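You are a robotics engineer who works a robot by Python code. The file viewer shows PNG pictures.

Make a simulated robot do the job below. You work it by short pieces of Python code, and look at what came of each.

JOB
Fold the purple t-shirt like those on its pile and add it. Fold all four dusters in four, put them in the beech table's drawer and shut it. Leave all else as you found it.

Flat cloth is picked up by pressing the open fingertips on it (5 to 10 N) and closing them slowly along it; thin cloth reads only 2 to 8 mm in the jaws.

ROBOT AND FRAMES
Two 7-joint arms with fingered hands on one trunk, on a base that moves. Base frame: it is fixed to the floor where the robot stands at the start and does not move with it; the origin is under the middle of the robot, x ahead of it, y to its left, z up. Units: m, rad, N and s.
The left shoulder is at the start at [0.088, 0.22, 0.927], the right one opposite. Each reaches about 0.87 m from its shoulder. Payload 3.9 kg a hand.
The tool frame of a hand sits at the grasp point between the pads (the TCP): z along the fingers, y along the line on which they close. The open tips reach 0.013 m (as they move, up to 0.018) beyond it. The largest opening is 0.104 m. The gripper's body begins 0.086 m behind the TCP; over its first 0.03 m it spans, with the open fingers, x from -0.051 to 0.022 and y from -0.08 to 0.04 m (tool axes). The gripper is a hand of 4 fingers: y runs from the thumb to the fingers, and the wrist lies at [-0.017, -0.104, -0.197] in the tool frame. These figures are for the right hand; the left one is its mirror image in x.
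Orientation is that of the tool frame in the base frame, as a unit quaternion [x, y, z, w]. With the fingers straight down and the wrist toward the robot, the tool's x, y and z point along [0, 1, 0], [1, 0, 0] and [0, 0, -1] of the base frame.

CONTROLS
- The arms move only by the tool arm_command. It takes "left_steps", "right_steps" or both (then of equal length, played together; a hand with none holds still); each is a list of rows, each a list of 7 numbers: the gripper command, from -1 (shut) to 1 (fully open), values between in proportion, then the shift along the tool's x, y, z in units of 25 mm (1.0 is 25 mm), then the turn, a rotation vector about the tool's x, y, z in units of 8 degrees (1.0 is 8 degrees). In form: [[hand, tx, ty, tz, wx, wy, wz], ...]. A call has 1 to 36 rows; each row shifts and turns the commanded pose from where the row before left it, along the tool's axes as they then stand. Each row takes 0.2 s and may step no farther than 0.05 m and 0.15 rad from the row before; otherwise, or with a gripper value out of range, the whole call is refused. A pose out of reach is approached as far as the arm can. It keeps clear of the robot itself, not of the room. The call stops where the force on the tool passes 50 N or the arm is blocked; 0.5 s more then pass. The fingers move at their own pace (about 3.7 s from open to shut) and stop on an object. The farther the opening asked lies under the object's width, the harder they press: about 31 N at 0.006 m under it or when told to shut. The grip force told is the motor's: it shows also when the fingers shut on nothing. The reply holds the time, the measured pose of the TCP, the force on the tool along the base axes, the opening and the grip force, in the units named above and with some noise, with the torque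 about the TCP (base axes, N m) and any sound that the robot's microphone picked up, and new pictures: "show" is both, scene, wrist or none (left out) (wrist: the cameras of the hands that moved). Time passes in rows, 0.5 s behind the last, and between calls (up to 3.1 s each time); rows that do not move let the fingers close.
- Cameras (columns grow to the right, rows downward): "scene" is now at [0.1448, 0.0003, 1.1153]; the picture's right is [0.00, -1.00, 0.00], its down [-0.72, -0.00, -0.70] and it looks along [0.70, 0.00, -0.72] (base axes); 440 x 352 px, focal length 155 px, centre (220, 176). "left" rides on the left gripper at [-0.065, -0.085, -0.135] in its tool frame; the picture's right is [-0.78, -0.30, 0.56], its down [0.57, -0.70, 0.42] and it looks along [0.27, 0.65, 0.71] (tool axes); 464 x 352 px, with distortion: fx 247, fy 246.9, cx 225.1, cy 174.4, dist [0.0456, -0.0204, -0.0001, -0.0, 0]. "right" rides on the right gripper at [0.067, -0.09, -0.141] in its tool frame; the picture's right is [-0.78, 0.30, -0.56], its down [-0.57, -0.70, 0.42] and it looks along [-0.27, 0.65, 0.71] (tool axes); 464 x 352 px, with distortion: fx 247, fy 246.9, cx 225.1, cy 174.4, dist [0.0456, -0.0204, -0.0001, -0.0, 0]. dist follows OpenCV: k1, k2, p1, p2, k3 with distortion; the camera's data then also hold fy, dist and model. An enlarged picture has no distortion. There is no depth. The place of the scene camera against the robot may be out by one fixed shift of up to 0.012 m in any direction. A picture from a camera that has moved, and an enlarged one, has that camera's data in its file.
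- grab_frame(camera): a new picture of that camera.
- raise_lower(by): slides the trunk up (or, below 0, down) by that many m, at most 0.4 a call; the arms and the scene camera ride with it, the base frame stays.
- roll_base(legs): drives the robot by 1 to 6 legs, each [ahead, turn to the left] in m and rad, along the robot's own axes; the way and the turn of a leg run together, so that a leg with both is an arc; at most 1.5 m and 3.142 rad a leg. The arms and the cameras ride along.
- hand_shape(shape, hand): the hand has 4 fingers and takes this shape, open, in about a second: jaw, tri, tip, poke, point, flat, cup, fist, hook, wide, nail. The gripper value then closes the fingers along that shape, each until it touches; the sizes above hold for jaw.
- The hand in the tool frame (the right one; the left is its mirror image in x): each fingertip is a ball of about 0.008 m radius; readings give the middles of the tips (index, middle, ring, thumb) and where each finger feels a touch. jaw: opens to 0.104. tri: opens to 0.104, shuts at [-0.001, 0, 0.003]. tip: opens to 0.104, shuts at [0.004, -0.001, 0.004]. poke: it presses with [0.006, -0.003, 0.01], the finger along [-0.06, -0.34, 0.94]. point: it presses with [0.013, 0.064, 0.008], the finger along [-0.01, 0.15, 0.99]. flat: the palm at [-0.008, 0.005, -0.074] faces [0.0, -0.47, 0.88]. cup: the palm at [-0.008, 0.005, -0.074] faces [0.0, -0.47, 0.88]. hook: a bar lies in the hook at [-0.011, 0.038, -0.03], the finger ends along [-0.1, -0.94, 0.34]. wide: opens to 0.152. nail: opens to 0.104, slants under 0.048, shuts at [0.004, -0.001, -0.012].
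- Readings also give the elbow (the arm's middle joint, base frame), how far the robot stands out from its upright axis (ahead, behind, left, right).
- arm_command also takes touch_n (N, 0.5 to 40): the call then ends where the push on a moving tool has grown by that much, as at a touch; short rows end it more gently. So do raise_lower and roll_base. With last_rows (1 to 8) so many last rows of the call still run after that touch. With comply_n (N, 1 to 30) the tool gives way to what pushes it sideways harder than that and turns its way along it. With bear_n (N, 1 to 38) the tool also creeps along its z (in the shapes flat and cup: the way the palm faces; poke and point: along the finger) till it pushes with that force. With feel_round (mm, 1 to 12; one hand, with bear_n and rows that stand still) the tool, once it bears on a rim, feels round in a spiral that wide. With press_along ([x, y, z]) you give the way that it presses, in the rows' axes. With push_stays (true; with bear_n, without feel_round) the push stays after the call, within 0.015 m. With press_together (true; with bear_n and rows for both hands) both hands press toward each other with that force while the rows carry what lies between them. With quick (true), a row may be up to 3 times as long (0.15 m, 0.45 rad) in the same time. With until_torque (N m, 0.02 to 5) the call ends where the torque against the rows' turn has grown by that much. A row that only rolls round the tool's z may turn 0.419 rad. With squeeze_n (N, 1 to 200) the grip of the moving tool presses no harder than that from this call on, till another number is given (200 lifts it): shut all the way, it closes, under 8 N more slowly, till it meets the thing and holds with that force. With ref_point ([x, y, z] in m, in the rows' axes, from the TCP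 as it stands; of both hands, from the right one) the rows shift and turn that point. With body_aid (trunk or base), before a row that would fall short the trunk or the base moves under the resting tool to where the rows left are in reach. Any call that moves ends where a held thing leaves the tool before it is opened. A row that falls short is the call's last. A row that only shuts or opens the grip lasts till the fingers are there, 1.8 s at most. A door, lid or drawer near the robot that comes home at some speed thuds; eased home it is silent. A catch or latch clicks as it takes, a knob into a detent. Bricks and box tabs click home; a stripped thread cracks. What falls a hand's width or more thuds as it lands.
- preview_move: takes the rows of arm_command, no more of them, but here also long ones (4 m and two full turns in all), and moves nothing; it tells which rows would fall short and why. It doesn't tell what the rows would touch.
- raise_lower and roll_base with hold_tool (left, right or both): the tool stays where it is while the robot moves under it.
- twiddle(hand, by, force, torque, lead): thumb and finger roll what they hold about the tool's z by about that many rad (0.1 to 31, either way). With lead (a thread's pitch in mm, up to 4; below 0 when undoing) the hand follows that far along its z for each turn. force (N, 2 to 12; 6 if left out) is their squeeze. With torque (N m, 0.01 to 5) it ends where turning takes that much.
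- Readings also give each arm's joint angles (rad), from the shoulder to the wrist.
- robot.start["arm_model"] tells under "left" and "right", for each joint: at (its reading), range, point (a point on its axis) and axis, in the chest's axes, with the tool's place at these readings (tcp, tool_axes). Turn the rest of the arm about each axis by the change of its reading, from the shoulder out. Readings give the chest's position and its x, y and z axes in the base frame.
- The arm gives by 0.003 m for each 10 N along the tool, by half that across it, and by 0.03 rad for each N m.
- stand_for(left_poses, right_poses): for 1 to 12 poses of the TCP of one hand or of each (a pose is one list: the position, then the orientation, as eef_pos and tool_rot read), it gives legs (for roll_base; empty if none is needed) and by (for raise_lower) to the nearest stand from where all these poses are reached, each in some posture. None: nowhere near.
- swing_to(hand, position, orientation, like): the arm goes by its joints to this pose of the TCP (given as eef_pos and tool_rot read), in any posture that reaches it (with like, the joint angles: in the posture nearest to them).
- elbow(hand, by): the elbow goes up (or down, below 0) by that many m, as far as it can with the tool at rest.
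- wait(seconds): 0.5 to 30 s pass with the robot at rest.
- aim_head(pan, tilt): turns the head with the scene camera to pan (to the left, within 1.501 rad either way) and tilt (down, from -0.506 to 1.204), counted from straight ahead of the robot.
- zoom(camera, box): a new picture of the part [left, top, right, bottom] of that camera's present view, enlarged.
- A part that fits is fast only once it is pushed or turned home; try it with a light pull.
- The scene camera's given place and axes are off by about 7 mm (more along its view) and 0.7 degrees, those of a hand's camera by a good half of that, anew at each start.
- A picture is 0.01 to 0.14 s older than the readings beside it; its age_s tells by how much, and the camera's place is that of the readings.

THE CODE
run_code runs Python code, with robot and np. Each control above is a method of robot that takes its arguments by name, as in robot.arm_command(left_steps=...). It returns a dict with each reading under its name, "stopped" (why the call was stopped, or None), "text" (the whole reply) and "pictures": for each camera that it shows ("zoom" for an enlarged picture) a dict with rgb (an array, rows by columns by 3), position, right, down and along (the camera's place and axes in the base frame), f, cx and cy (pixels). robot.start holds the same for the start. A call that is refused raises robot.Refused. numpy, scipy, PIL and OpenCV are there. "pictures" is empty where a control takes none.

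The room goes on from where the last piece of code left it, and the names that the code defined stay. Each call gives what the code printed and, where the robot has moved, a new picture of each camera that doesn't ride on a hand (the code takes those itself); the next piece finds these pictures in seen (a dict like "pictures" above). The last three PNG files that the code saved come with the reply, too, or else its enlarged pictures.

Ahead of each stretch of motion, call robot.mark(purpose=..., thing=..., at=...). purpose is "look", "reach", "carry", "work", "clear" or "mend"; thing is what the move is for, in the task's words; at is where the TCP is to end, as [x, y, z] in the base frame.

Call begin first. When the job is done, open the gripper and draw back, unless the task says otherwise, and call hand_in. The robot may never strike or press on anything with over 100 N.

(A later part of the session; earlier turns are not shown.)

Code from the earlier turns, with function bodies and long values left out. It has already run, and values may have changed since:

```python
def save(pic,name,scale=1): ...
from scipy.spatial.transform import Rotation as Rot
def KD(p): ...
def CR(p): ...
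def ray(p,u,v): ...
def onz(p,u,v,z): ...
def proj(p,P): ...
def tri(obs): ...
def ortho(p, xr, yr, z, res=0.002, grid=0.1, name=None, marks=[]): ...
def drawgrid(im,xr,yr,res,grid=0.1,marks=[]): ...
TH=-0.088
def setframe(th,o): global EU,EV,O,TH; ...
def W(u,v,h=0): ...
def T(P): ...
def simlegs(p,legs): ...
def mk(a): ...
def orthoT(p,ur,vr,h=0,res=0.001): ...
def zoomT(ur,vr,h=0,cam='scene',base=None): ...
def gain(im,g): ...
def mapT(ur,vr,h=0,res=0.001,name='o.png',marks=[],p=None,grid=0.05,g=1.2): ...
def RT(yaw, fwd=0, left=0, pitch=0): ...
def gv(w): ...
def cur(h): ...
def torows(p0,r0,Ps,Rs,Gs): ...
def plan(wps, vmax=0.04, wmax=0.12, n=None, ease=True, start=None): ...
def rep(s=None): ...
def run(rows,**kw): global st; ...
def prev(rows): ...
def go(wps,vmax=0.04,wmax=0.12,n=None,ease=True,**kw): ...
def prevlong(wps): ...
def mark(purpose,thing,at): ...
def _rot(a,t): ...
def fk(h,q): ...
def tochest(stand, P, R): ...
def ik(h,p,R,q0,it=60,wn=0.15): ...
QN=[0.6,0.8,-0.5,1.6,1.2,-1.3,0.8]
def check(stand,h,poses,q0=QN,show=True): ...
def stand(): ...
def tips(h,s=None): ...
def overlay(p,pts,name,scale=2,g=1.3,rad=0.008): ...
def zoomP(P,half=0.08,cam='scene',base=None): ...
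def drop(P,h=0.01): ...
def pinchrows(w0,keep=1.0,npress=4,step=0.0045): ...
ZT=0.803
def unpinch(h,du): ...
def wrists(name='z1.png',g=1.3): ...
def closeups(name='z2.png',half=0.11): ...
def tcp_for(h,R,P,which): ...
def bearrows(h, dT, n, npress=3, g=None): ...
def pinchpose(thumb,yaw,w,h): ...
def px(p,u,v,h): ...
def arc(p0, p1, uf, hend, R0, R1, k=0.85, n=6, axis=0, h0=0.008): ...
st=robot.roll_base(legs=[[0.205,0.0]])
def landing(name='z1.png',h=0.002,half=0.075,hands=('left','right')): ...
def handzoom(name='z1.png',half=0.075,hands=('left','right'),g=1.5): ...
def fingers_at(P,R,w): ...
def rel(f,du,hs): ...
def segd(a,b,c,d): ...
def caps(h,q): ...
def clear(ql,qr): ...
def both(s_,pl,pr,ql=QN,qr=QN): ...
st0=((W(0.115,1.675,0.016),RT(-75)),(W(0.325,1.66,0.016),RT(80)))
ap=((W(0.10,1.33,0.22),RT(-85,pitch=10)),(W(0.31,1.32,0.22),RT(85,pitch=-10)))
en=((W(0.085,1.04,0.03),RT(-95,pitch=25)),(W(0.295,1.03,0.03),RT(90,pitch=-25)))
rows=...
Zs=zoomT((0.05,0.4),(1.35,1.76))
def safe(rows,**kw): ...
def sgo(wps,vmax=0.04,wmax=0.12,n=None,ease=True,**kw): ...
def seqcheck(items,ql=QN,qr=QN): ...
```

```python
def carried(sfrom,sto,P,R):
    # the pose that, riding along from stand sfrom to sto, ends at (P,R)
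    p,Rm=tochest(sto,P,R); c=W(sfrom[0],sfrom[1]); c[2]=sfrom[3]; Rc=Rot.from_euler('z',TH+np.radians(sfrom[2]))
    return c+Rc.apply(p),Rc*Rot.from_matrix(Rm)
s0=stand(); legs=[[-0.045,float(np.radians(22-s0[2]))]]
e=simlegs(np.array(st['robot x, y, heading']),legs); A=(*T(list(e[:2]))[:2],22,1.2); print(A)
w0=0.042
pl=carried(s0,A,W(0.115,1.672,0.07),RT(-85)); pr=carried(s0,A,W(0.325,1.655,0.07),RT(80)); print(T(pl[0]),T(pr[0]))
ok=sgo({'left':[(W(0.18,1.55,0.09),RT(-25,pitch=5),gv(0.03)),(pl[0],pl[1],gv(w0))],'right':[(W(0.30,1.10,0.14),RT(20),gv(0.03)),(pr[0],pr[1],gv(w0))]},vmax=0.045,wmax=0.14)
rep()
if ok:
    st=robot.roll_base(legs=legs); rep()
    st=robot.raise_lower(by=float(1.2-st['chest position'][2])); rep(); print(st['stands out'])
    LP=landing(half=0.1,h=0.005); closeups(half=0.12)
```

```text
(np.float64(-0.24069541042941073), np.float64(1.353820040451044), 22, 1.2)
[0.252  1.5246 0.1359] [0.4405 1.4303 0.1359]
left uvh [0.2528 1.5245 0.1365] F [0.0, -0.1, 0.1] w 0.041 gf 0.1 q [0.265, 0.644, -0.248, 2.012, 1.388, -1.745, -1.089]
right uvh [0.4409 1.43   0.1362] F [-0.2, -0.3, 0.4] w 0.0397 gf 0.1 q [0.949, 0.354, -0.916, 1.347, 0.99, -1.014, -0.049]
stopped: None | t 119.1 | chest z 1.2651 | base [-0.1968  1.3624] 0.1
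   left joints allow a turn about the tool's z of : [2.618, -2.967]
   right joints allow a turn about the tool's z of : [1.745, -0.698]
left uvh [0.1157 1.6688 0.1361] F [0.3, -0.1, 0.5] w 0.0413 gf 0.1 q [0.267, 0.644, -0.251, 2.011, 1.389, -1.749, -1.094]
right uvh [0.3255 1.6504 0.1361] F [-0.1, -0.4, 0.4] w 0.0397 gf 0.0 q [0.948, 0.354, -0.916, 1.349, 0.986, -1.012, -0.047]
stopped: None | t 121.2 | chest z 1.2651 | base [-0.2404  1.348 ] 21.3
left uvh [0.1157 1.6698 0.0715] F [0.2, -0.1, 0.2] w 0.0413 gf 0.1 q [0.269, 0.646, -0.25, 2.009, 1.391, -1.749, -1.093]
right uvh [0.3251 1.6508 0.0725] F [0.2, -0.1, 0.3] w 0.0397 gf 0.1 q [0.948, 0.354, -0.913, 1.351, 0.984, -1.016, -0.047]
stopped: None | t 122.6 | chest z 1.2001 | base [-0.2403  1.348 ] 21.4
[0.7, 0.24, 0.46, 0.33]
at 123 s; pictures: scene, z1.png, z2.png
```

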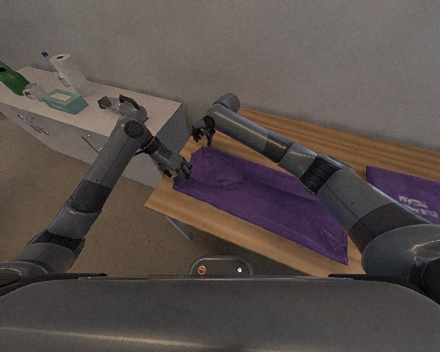

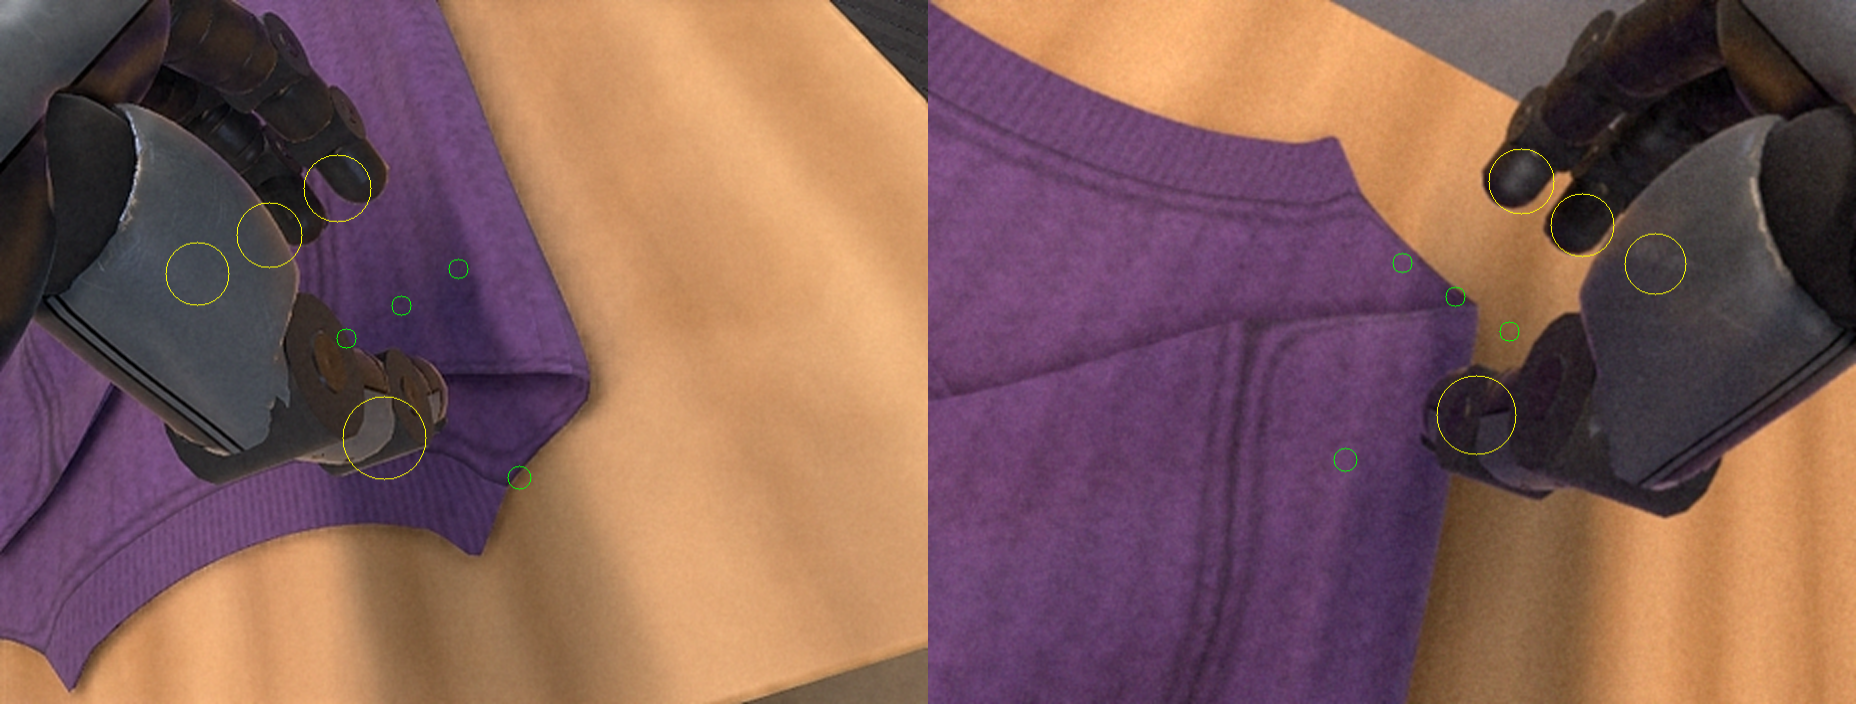

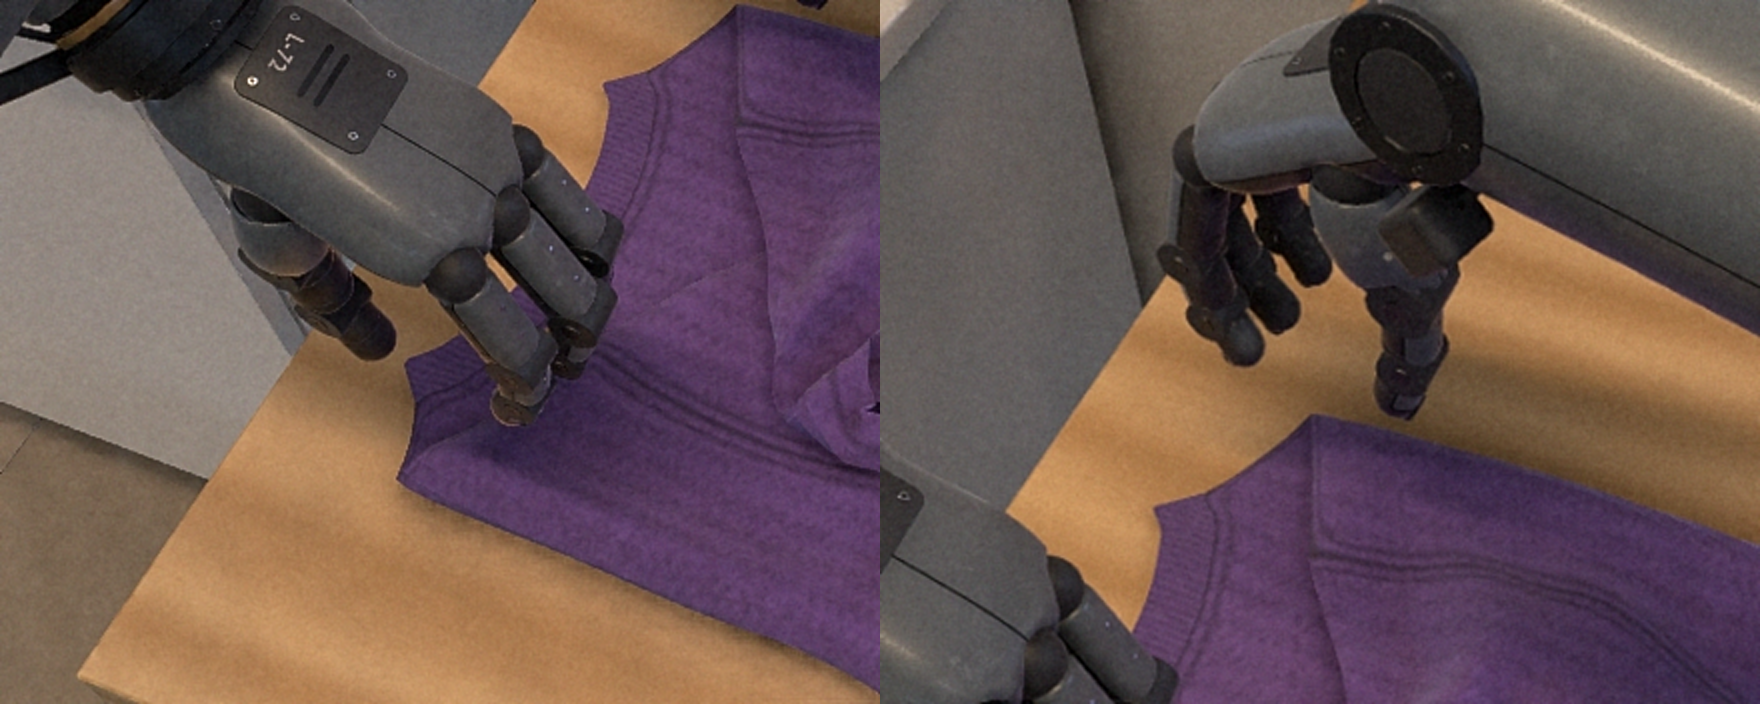

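```python
CAL={'left':(0.012,-0.015),'right':(-0.005,0.0),'scene':(0,0)}
def cal(p,cam):
    if p.get('_cal'): return p
    dx,dy=CAL[cam]; q=dict(p); C=CR(p)
    C2=Rot.from_rotvec([-dy,dx,0]).as_matrix()@C
    q['right'],q['down'],q['along']=C2; q['_cal']=True; return q
_zoomP=zoomP
def zoomP(P,half=0.08,cam='scene',base=None): return cal(_zoomP(P,half,cam,base),cam)
def pick(p,U,V,h=0.002,size=(928,704)):
    Hh,Ww=p['rgb'].shape[:2]; return T(onz(p,U*Ww/size[0],V*Hh/size[1],ZT+h))
Lc,Rc_=cal(LP['left'],'left'),cal(LP['right'],'right')
print(proj(LP['left'],tips('left')[0])*2,proj(Lc,tips('left')[0])*2)
for nm,a,h in [('corner',(589,385),0.006),('collar base',(505,487),0.003),('neck tip',(480,554),0.003),('flap edge',(450,372),0.01),('far neck tip',(70,690),0.003)]: print('L',nm,pick(Lc,*a,h))
for nm,a,h in [('corner',(548,303),0.005),('collar base',(430,192),0.003),('neck tip',(408,138),0.003),('flap edge',(315,320),0.008)]: print('R',nm,pick(Rc_,*a,h))
print([T(x) for x in tips('left')],[T(x) for x in tips('right')])
```

```text
[[337.7327 189.9447]] [[347.3765 177.8541]]
L corner [0.0911 1.6893 0.006 ]
L collar base [0.1219 1.7025 0.003 ]
L neck tip [0.134  1.7144 0.003 ]
L flap edge [0.1232 1.6724 0.01  ]
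L far neck tip [0.2825 1.7074 0.003 ]
R corner [0.3496 1.6775 0.005 ]
R collar base [0.3039 1.6973 0.003 ]
R neck tip [0.2922 1.7115 0.003 ]
R flap edge [0.284  1.6466 0.008 ]
[array([0.1085, 1.642 , 0.0669]), array([0.1291, 1.6434, 0.0675]), array([0.1498, 1.6443, 0.0707]), array([0.1135, 1.7001, 0.0684])] [array([0.3214, 1.6797, 0.0682]), array([0.3408, 1.6763, 0.0679]), array([0.3614, 1.6725, 0.0719]), array([0.32  , 1.6224, 0.0694])]
at 123 s; pictures: none, as the robot has not moved
```

```python
go({'left':[(W(0.123,1.666,0.021),RT(-82,pitch=-3))],'right':[(W(0.311,1.6555,0.021),RT(80,pitch=0))]},vmax=0.018)
mark('work','purple t-shirt',W(0.125,1.65,0.016))
run({'left':pinchrows(w0,keep=0.7,step=0.004),'right':pinchrows(w0,keep=-0.7,step=0.004)},bear_n=8,squeeze_n=22); rep(); print(st['left_fingertips'],st['right_fingertips'])
handzoom(half=0.1); closeups(half=0.12)
```

```text
left uvh [0.1247 1.6513 0.0149] F [0.2, 1.2, 8.7] w 0.009 gf 22.2 q [0.22, 0.585, -0.314, 1.904, 1.323, -1.614, -1.166]
right uvh [0.3076 1.6448 0.0135] F [0.4, 2.6, 9.5] w 0.0061 gf 21.4 q [0.857, 0.33, -0.96, 1.321, 0.927, -0.915, -0.073]
stopped: None | t 127.8 | chest z 1.2005 | base [-0.2404  1.348 ] 21.3
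   right_mean force : [0.2, 2.49, 9.07]
   right joints allow a turn about the tool's z of : [1.571, -0.873]
   left joints allow a turn about the tool's z of : [1.745, -2.269]
   left_mean force : [0.49, 1.65, 8.59]
[[-0.0082, 0.0106, 0.003], [0.0107, 0.0108, 0.0026], [0.0299, 0.0074, 0.001], [-0.0006, -0.006, -0.0001]] [[0.0077, 0.0106, 0.0041], [-0.0103, 0.0113, 0.0039], [-0.03, 0.0071, 0.0015], [0.0004, -0.0036, -0.0001]]
at 131 s; pictures: scene, z1.png, z2.png
```

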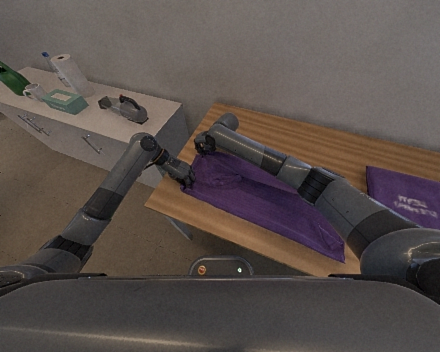

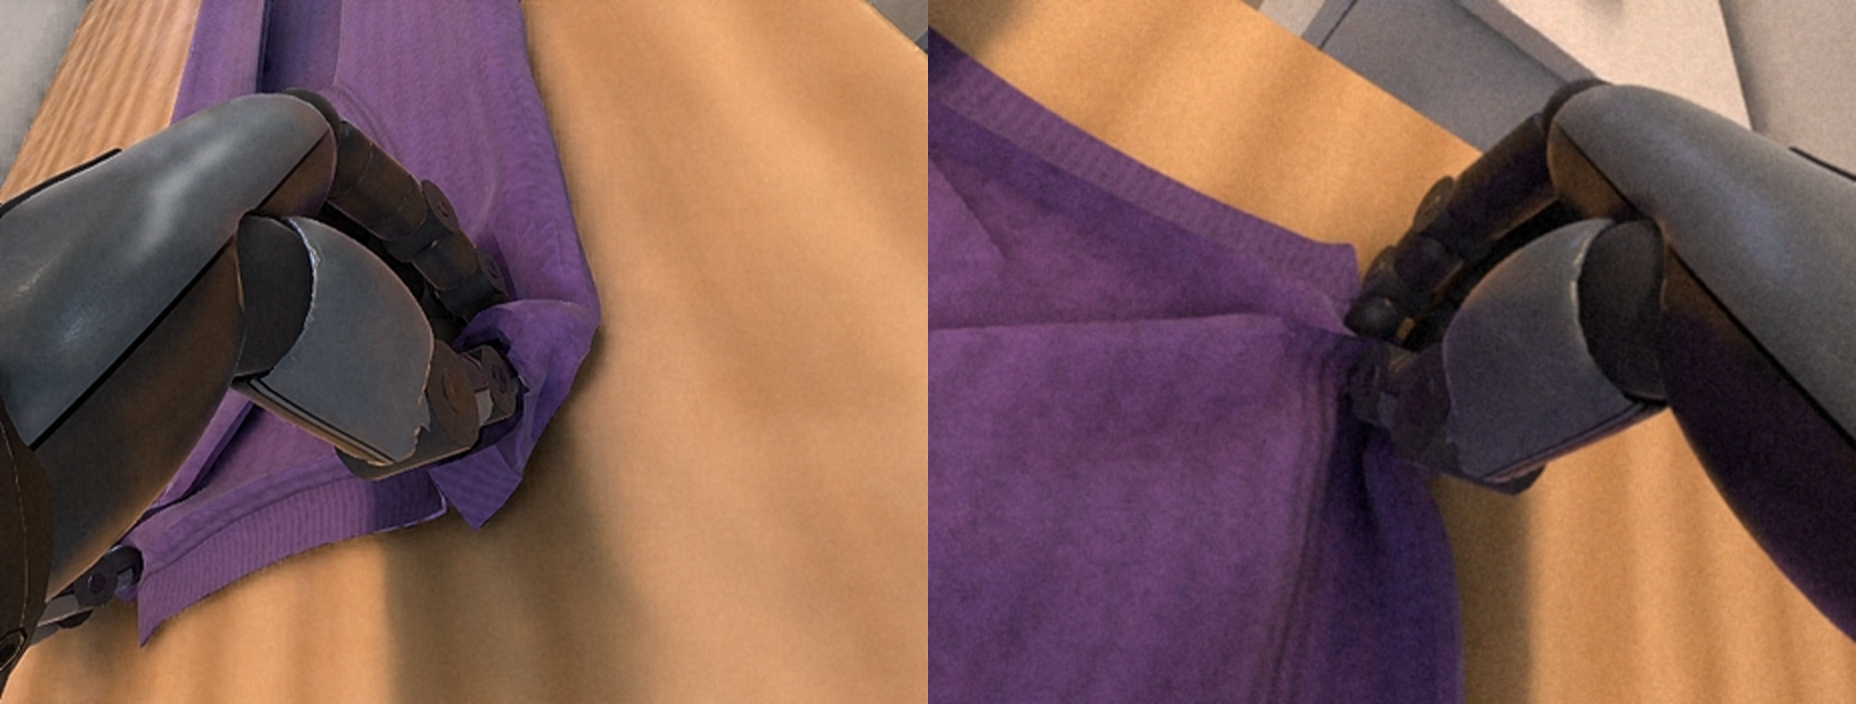

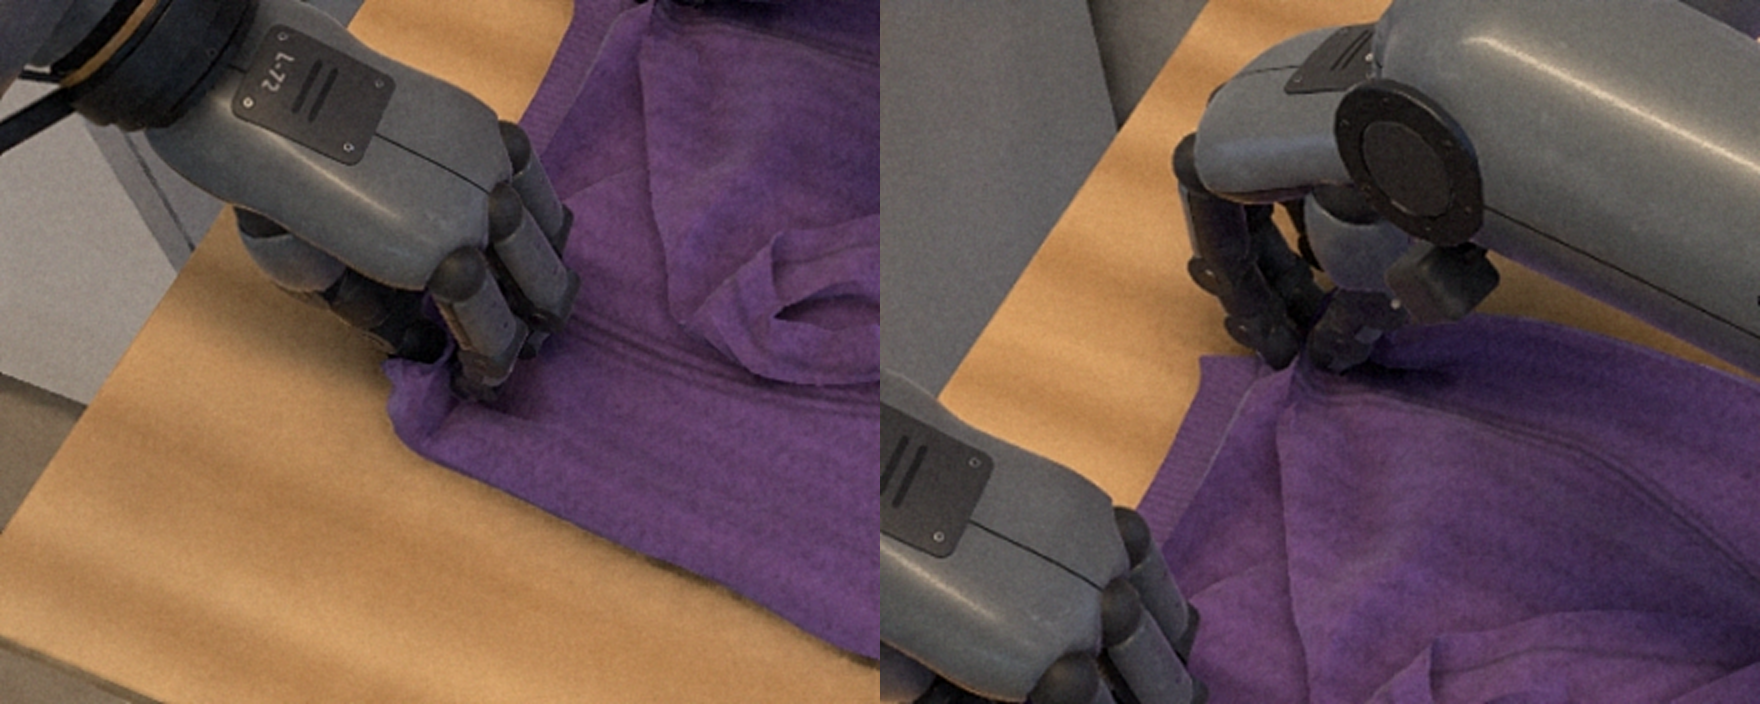

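```python
wl=[(W(0.126,1.66,0.03),RT(-84)),(W(0.127,1.70,0.04),RT(-85)),(W(0.124,1.655,0.10),RT(-85)),(W(0.119,1.54,0.19),RT(-87)),(W(0.113,1.41,0.245),RT(-90,pitch=5))]
wr=[(W(0.309,1.653,0.03),RT(80)),(W(0.311,1.692,0.04),RT(80)),(W(0.309,1.646,0.10),RT(82)),(W(0.305,1.531,0.19),RT(85)),(W(0.30,1.40,0.245),RT(88,pitch=-5))]
mark('work','purple t-shirt',wl[-1][0])
ok=sgo({'left':wl,'right':wr},vmax=0.024); rep()
S=robot.grab_frame(camera='scene')['pictures']['scene']
overlay(zoomP(W(0.2,1.3,0.08),0.3,base=S),[],'z1.png',g=1.3); wrists('z2.png')
```

```text
left uvh [0.1146 1.41   0.2405] F [0.6, -0.2, -0.2] w 0.0086 gf 22.3 q [0.873, 0.403, -0.675, 2.224, 1.433, -1.719, -0.26]
right uvh [0.3021 1.3996 0.2405] F [-0.1, -0.2, -0.2] w 0.0038 gf 22.1 q [0.562, 1.026, -0.278, 2.117, 1.536, -1.342, -0.258]
stopped: None | t 135.2 | chest z 1.2005 | base [-0.2404  1.348 ] 21.3
   left joints allow a turn about the tool's z of : [1.745, -2.967]
   right joints allow a turn about the tool's z of : [1.745, -2.967]
at 137 s; pictures: scene, z1.png, z2.png
```

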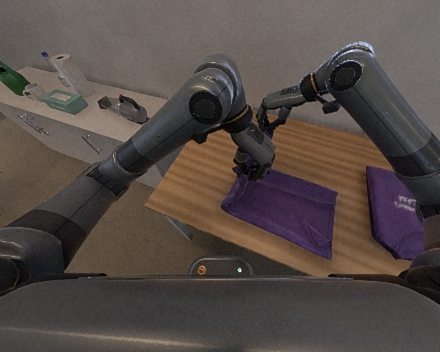

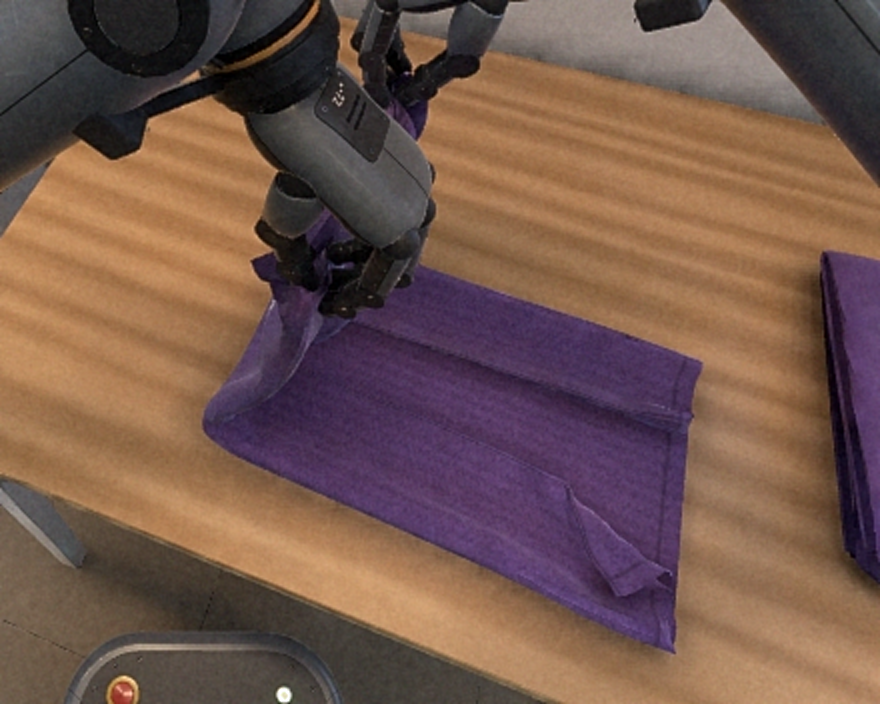

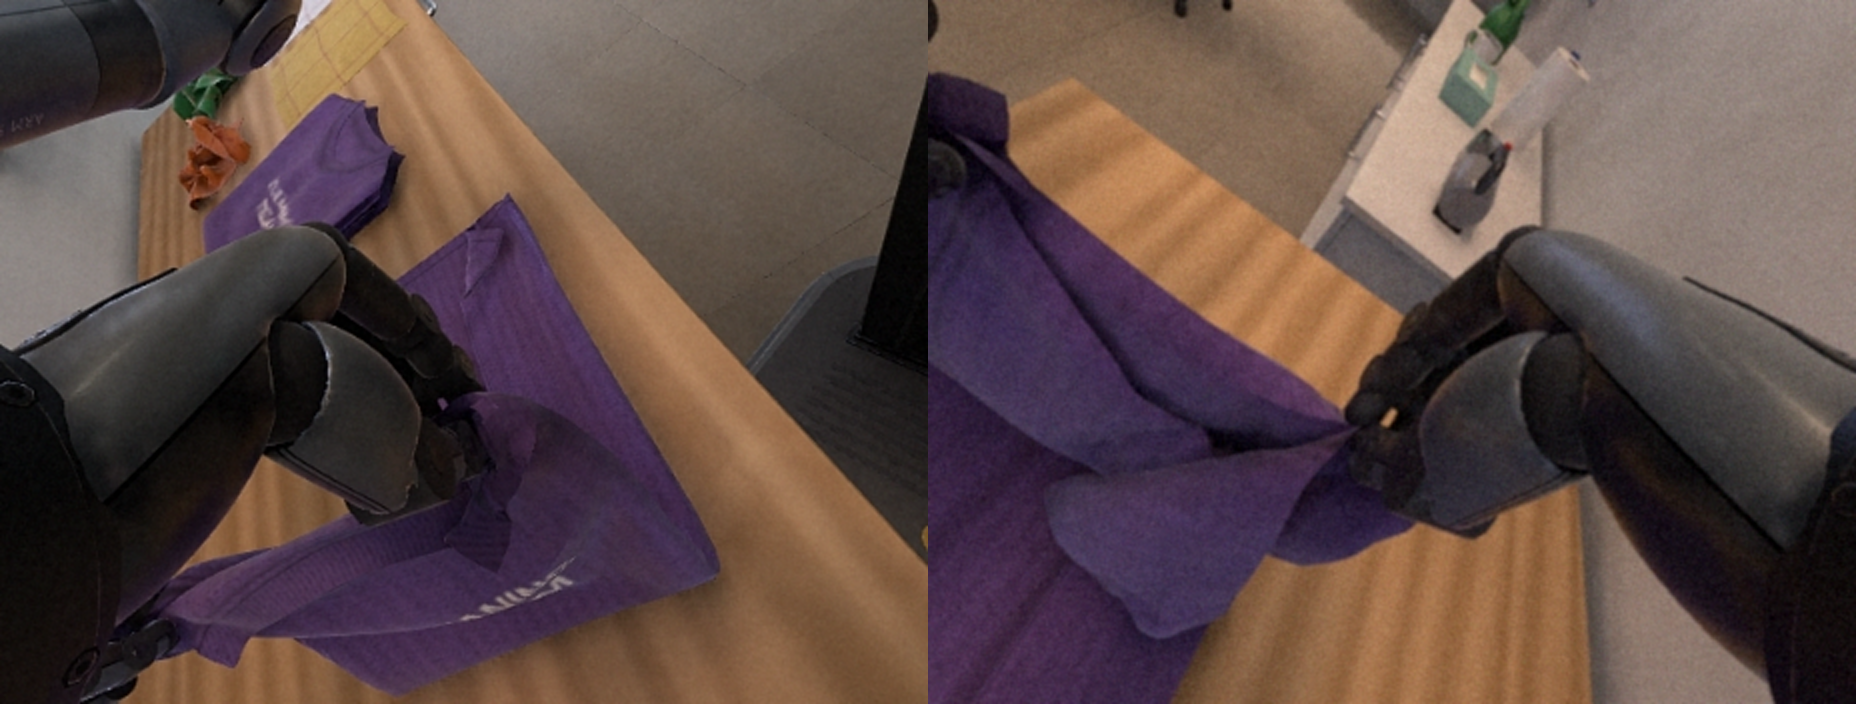

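```python
ZA=mapT((0.0,0.5),(0.9,1.6),res=0.0008,name='o1.png',h=0.006)
s0=stand(); print(s0)
A=s0; B=(s0[0],s0[1],-6,s0[3])
seqcheck([('now',A,cur('left'),cur('right')),
 ('past',A,(W(0.106,1.28,0.19),RT(-95,pitch=12)),(W(0.293,1.27,0.19),RT(92,pitch=-12))),
 ('past B',B,(W(0.106,1.28,0.19),RT(-95,pitch=12)),(W(0.293,1.27,0.19),RT(92,pitch=-12))),
 ('end A',A,(W(0.098,1.10,0.035),RT(-100,pitch=25)),(W(0.285,1.095,0.035),RT(98,pitch=-25))),
 ('end B',B,(W(0.098,1.10,0.035),RT(-100,pitch=25)),(W(0.285,1.095,0.035),RT(98,pitch=-25)))],st['left_joint angles'],st['right_joint angles'])
```

```text
(np.float64(-0.24040014029498102), np.float64(1.3479881240375053), np.float64(21.25673419935354), 1.2005)
now      err 0.000 mg 0.27 0.39 arm 0.081 tor 0.161 [ 1.19  0.74 -0.92  2.24  1.7  -1.32 -0.26] [ 0.63  1.16 -0.39  2.12  1.62 -1.22 -0.25]
past     err 0.000 mg 0.49 0.40 arm 0.091 tor 0.104 [ 1.49  0.35 -1.26  2.02  1.55 -1.17 -0.09] [ 0.01  1.21  0.13  2.12  1.89 -1.23 -0.76]
past B   err 0.000 mg 0.09 0.72 arm 0.091 tor 0.124 [ 1.29  0.95 -1.2   2.42  1.44 -1.14  0.19] [ 0.87  0.77 -0.65  1.75  1.79 -1.29 -0.79]
end A    err 0.097 mg 0.01 0.43 arm 0.050 tor 0.109 [ 1.6  -0.39 -1.54  1.06  1.54 -1.1  -0.23] [-0.18  0.99  0.23  1.5   2.09 -1.57 -1.59]
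end B    err 0.000 mg 0.47 0.40 arm 0.058 tor 0.141 [ 1.42  0.07 -1.56  1.55  1.33 -1.11  0.16] [ 0.64  0.73 -0.45  1.15  1.97 -1.6  -1.59]
at 137 s; pictures: o1.png
```

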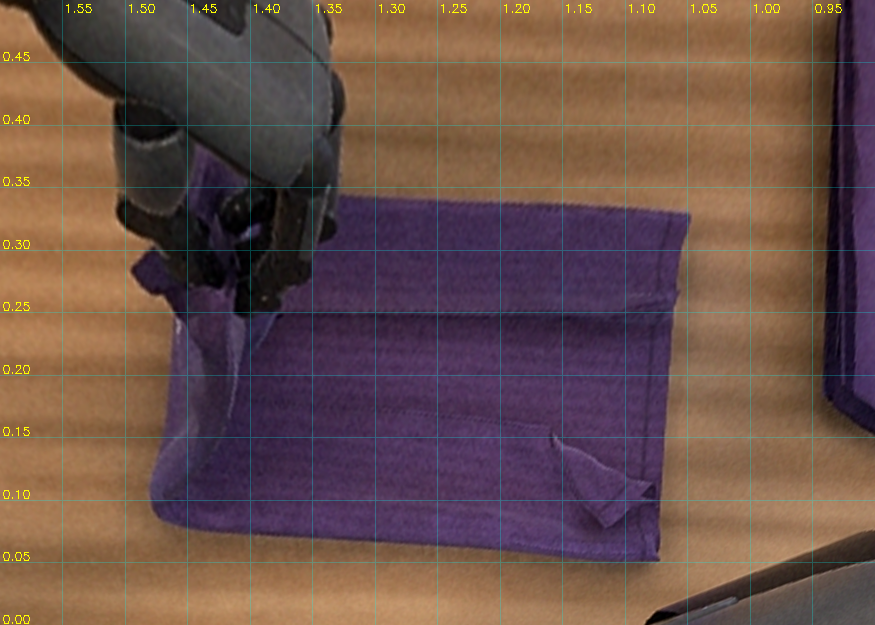

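```python
mark('work','purple t-shirt',W(0.099,1.102,0.035))
ok=sgo({'left':[(W(0.107,1.28,0.19),RT(-95,pitch=12))],'right':[(W(0.292,1.268,0.19),RT(92,pitch=-12))]},vmax=0.025); rep()
if ok:
    st=robot.roll_base(legs=[[0.0,float(np.radians(-27))]],hold_tool='both'); rep()
    wl=[(W(0.102,1.17,0.115),RT(-98,pitch=22)),(W(0.099,1.102,0.036),RT(-102,pitch=28))]
    wr=[(W(0.286,1.156,0.115),RT(95,pitch=-22)),(W(0.283,1.087,0.036),RT(96,pitch=-28))]
    rows=plan({'left':wl,'right':wr},vmax=0.022); print(prev(rows))
    ZA=mapT((0.0,0.5),(0.9,1.6),res=0.0008,name='o1.png',h=0.006); wrists('z2.png')
```

```text
left uvh [0.1076 1.28   0.1899] F [0.2, 0.0, 0.1] w 0.0086 gf 22.5 q [1.194, 0.201, -1.093, 1.998, 1.328, -1.463, -0.122]
right uvh [0.2919 1.2685 0.1904] F [-0.1, -0.1, -0.4] w 0.0038 gf 22.1 q [0.016, 1.08, 0.182, 2.124, 1.806, -1.344, -0.733]
stopped: None | t 138.9 | chest z 1.201 | base [-0.2404  1.348 ] 21.3
   left joints allow a turn about the tool's z of : [1.571, -1.222]
   right joints allow a turn about the tool's z of : [1.571, -2.793]
left uvh [0.1069 1.2765 0.1898] F [0.2, -0.3, -0.2] w 0.0086 gf 21.8 q [0.925, 0.714, -0.916, 2.389, 1.262, -1.491, 0.124]
right uvh [0.291  1.2629 0.1903] F [-0.7, -0.4, -0.4] w 0.0038 gf 22.4 q [0.773, 0.66, -0.494, 1.758, 1.66, -1.428, -0.778]
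stopped: None | t 144.1 | chest z 1.2009 | base [-0.2439  1.3512] -6.0
every row is in reach
left fingertips at the last pose, as now bent (base frame): [[0.7, 0.759, 0.831], [0.718, 0.753, 0.831], [0.737, 0.75, 0.835], [0.711, 0.77, 0.842]]
right fingertips at the last pose, as now bent (base frame): [[0.884, 0.745, 0.841], [0.903, 0.743, 0.84], [0.922, 0.738, 0.841], [0.892, 0.73, 0.838]]
at 145 s; pictures: scene, o1.png, z2.png
```

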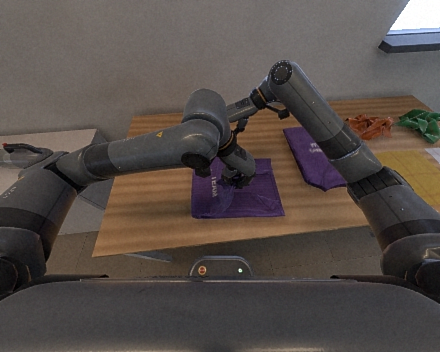

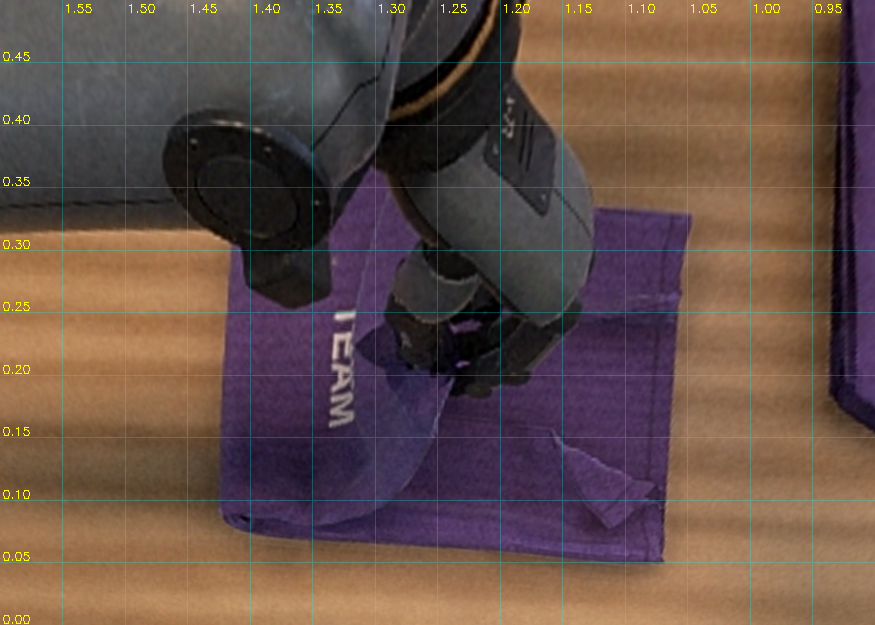

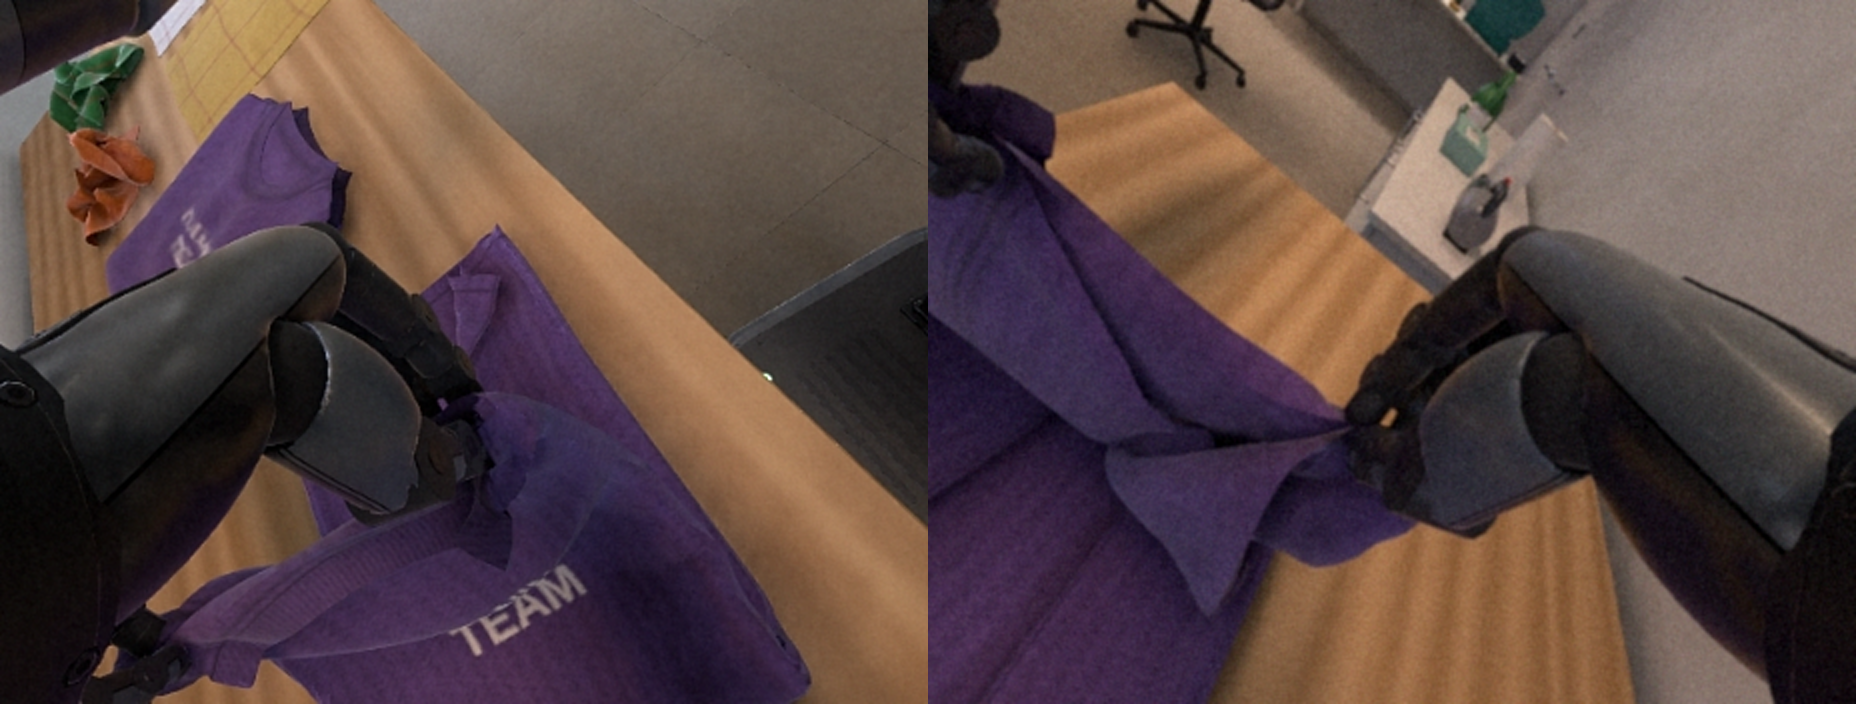

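```python
safe(rows); rep()
handzoom(half=0.13); ZA=mapT((0.0,0.5),(0.9,1.6),res=0.0007,name='o1.png',h=0.012)
```

```text
left uvh [0.0988 1.1026 0.0353] F [0.1, 0.0, 0.1] w 0.0083 gf 21.9 q [1.159, -0.012, -1.367, 1.485, 1.098, -1.389, 0.016]
right uvh [0.2832 1.0878 0.0361] F [-0.5, 0.0, 0.7] w 0.0035 gf 22.4 q [0.595, 0.658, -0.302, 1.117, 1.89, -1.679, -1.59]
stopped: None | t 148.3 | chest z 1.201 | base [-0.2439  1.3512] -6.0
   left joints allow a turn about the tool's z of : [0.698, -1.396]
   right joints allow a turn about the tool's z of : [1.571, -1.571]
at 149 s; pictures: scene, z1.png, o1.png
```

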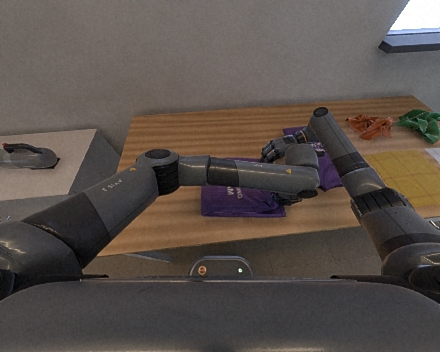

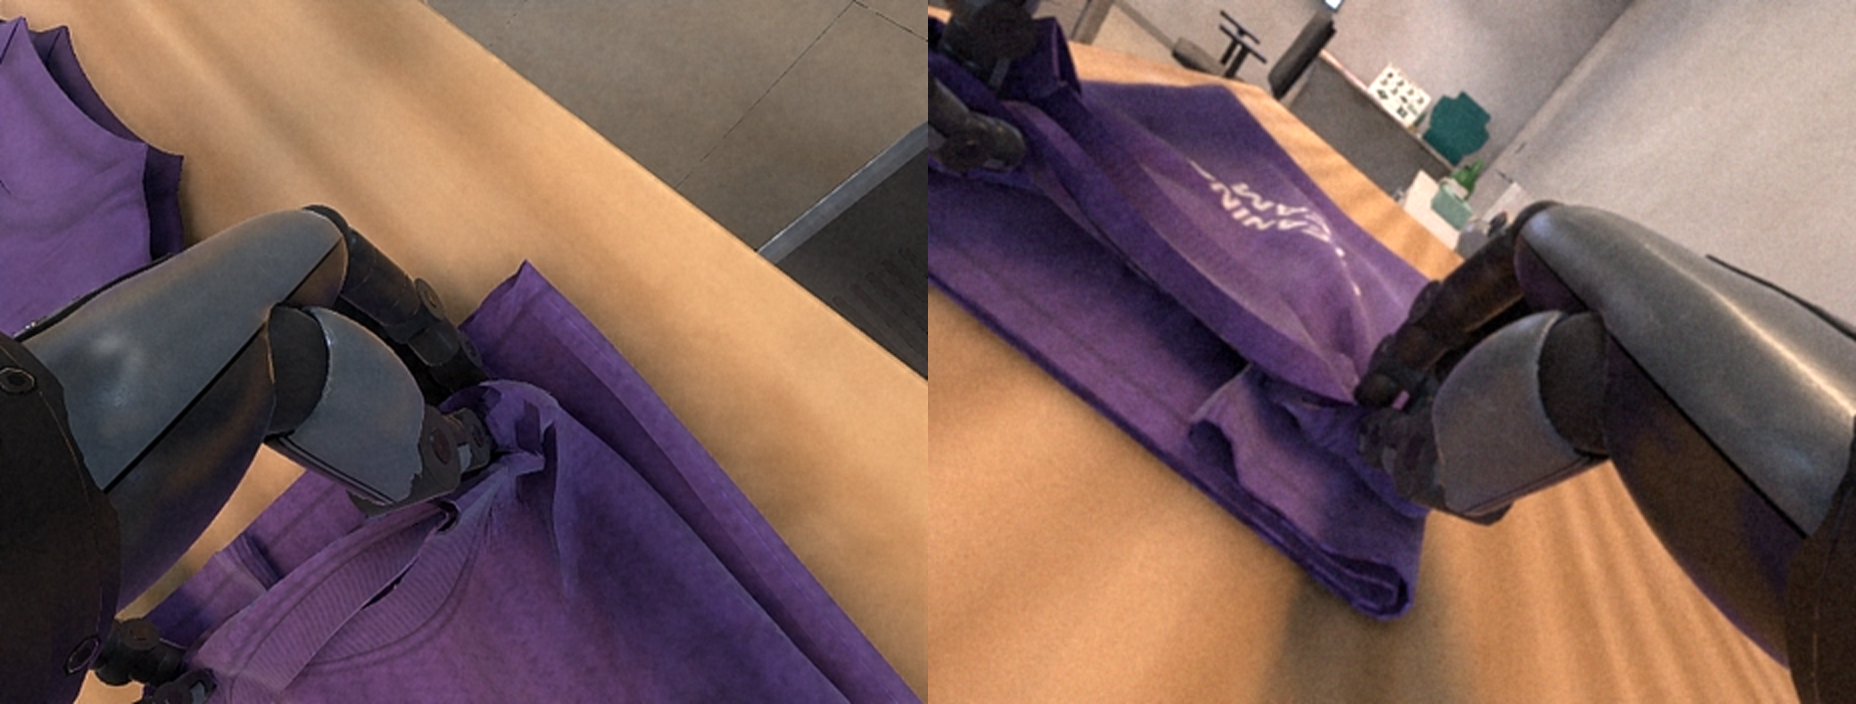

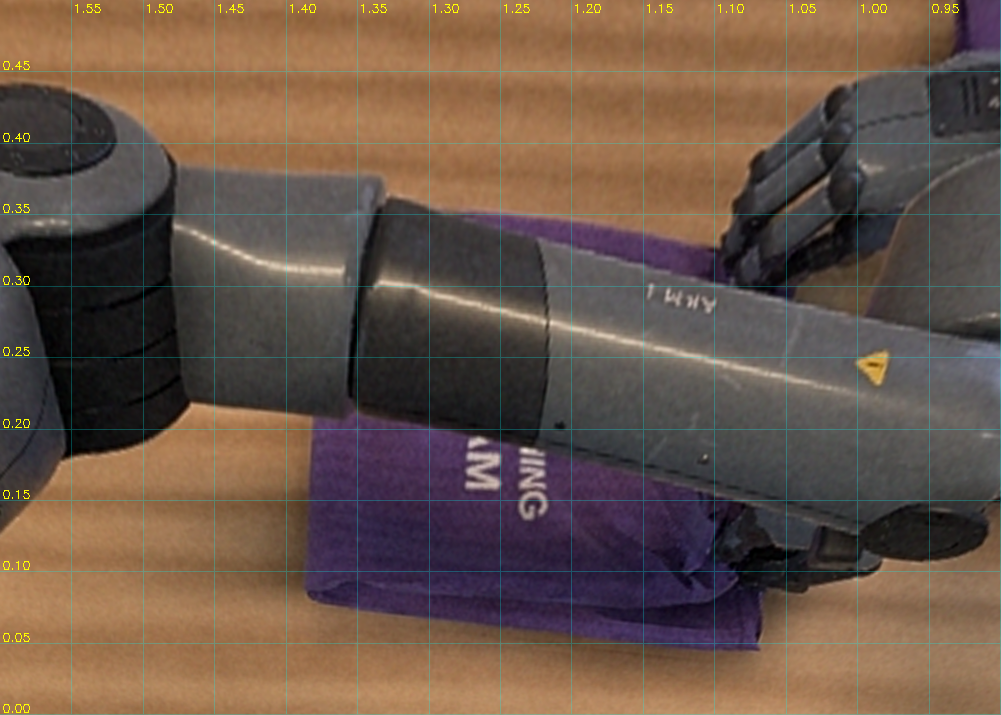

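```python
def thumb_at(P,R,w): return np.array(P)-R.apply([0,-(w/2+0.008),0.002])
tl=T(tips('left')[3]); fr=T(tips('right')[:2].mean(0)); print(tl,fr)
wl=[];wr=[]
for d,pt,w,dh in [(0,24,0.016,-0.004),(-0.02,5,0.024,-0.008),(-0.065,-8,0.026,-0.010)]:
    R=RT(-100,pitch=pt); wl.append((thumb_at(W(tl[0]-0.003+d*0.05,tl[1]+d,tl[2]+dh),R,w),R,gv(w)))
    R=RT(95,pitch=-pt); wr.append((fingers_at(W(fr[0]+d*0.05,fr[1]+d,fr[2]+dh+0.002),R,w),R,gv(w)))
print([T(x[0]) for x in wl],[T(x[0]) for x in wr])
mark('clear','purple t-shirt',wl[-1][0])
sgo({'left':wl,'right':wr},vmax=0.012,n=11); rep()
handzoom(half=0.15)
```

```text
[0.0993 1.1079 0.0382] [0.2837 1.0983 0.0373]
[array([0.0936, 1.0927, 0.0295]), array([0.0918, 1.0681, 0.0304]), array([0.0895, 1.0227, 0.0331])] [array([0.2851, 1.0821, 0.0324]), array([0.2844, 1.0581, 0.0335]), array([0.2822, 1.0132, 0.0362])]
left uvh [0.0899 1.0223 0.0336] F [0.0, -0.1, 0.5] w 0.024 gf 0.0 q [0.908, 0.075, -1.309, 1.573, 0.922, -0.833, -0.075]
right uvh [0.2817 1.0124 0.0362] F [-0.3, -0.5, 0.4] w 0.0246 gf 0.0 q [0.586, 0.873, -0.501, 1.485, 1.518, -1.55, -1.325]
stopped: None | t 151.1 | chest z 1.2006 | base [-0.2439  1.3512] -6.0
   left joints allow a turn about the tool's z of : [1.047, -0.873]
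   right joints allow a turn about the tool's z of : [1.396, -2.094]
at 151 s; pictures: scene, z1.png
```

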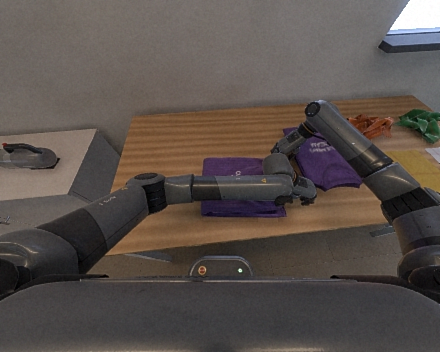

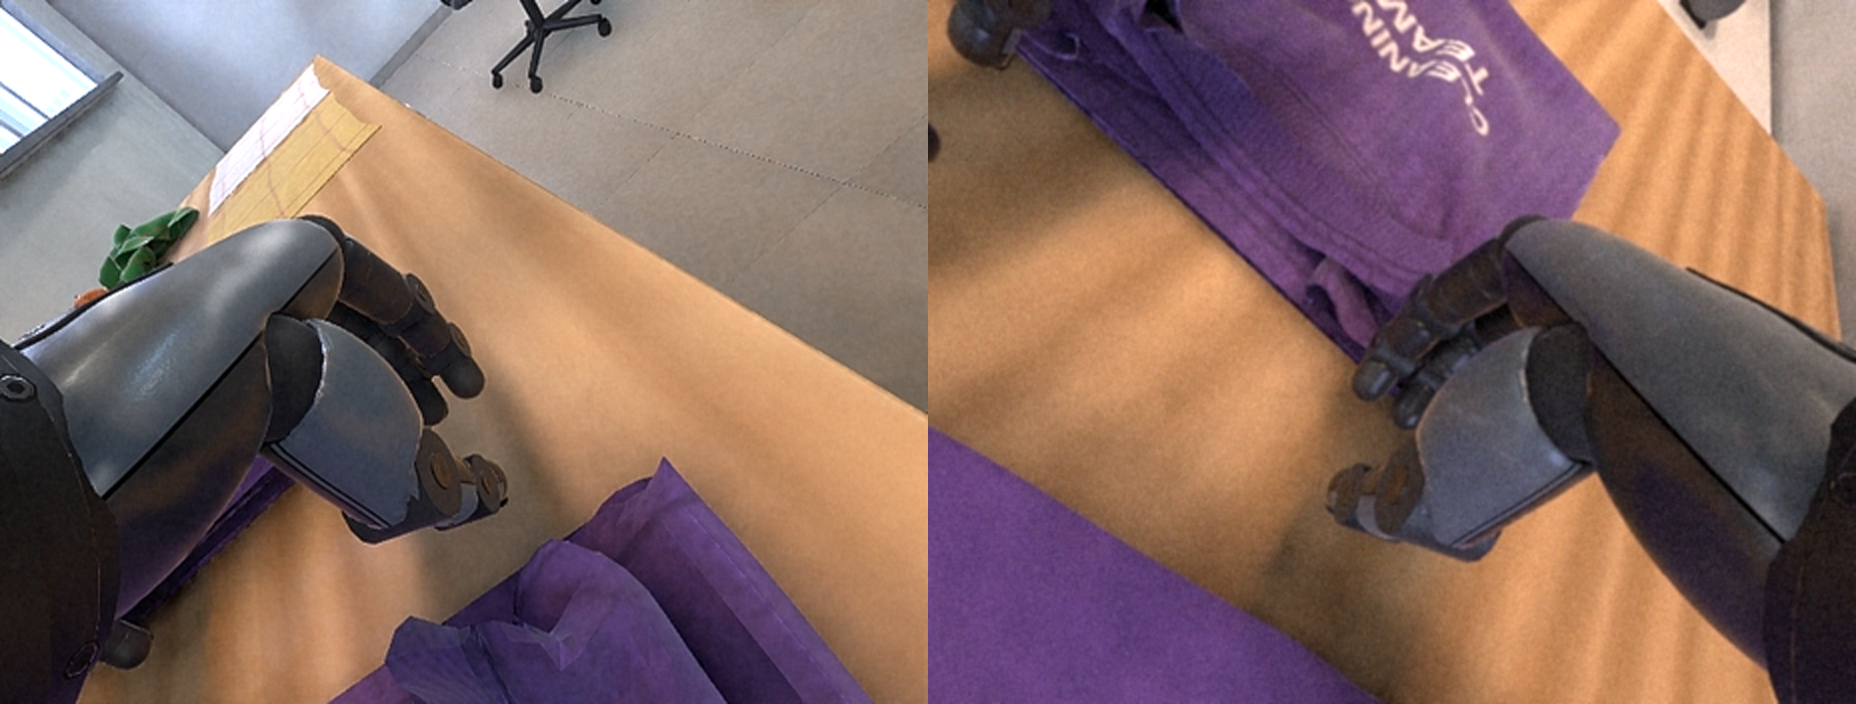

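```python
mark('clear','purple t-shirt',W(0.24,1.52,0.2))
ok=sgo({'left':[(W(0.09,1.025,0.08),RT(-98)),(W(0.16,1.25,0.16),RT(-60)),(W(0.26,1.52,0.19),RT(-25))],'right':[(W(0.28,1.01,0.085),RT(92)),(W(0.26,1.0,0.15),RT(65)),(W(0.22,0.98,0.19),RT(35))]},vmax=0.048,wmax=0.14); rep()
ZA=mapT((0.0,0.45),(0.95,1.5),res=0.0005,name='o1.png',h=0.012,g=1.4); wrists('z2.png',g=1.5)
```

```text
left uvh [0.2589 1.5204 0.1894] F [0.0, -0.2, 0.3] w 0.024 gf 0.1 q [0.117, 1.037, -0.164, 2.449, 0.846, -1.4, 0.552]
right uvh [0.2193 0.9805 0.1897] F [-0.1, -0.1, 0.0] w 0.025 gf 0.1 q [0.0, 1.237, 0.106, 2.176, 1.445, -1.203, -0.164]
stopped: None | t 155.3 | chest z 1.2011 | base [-0.2439  1.3512] -6.0
   left joints allow a turn about the tool's z of : [3.84, -1.92]
   right joints allow a turn about the tool's z of : [2.618, -3.142]
at 155 s; pictures: scene, o1.png, z2.png
```

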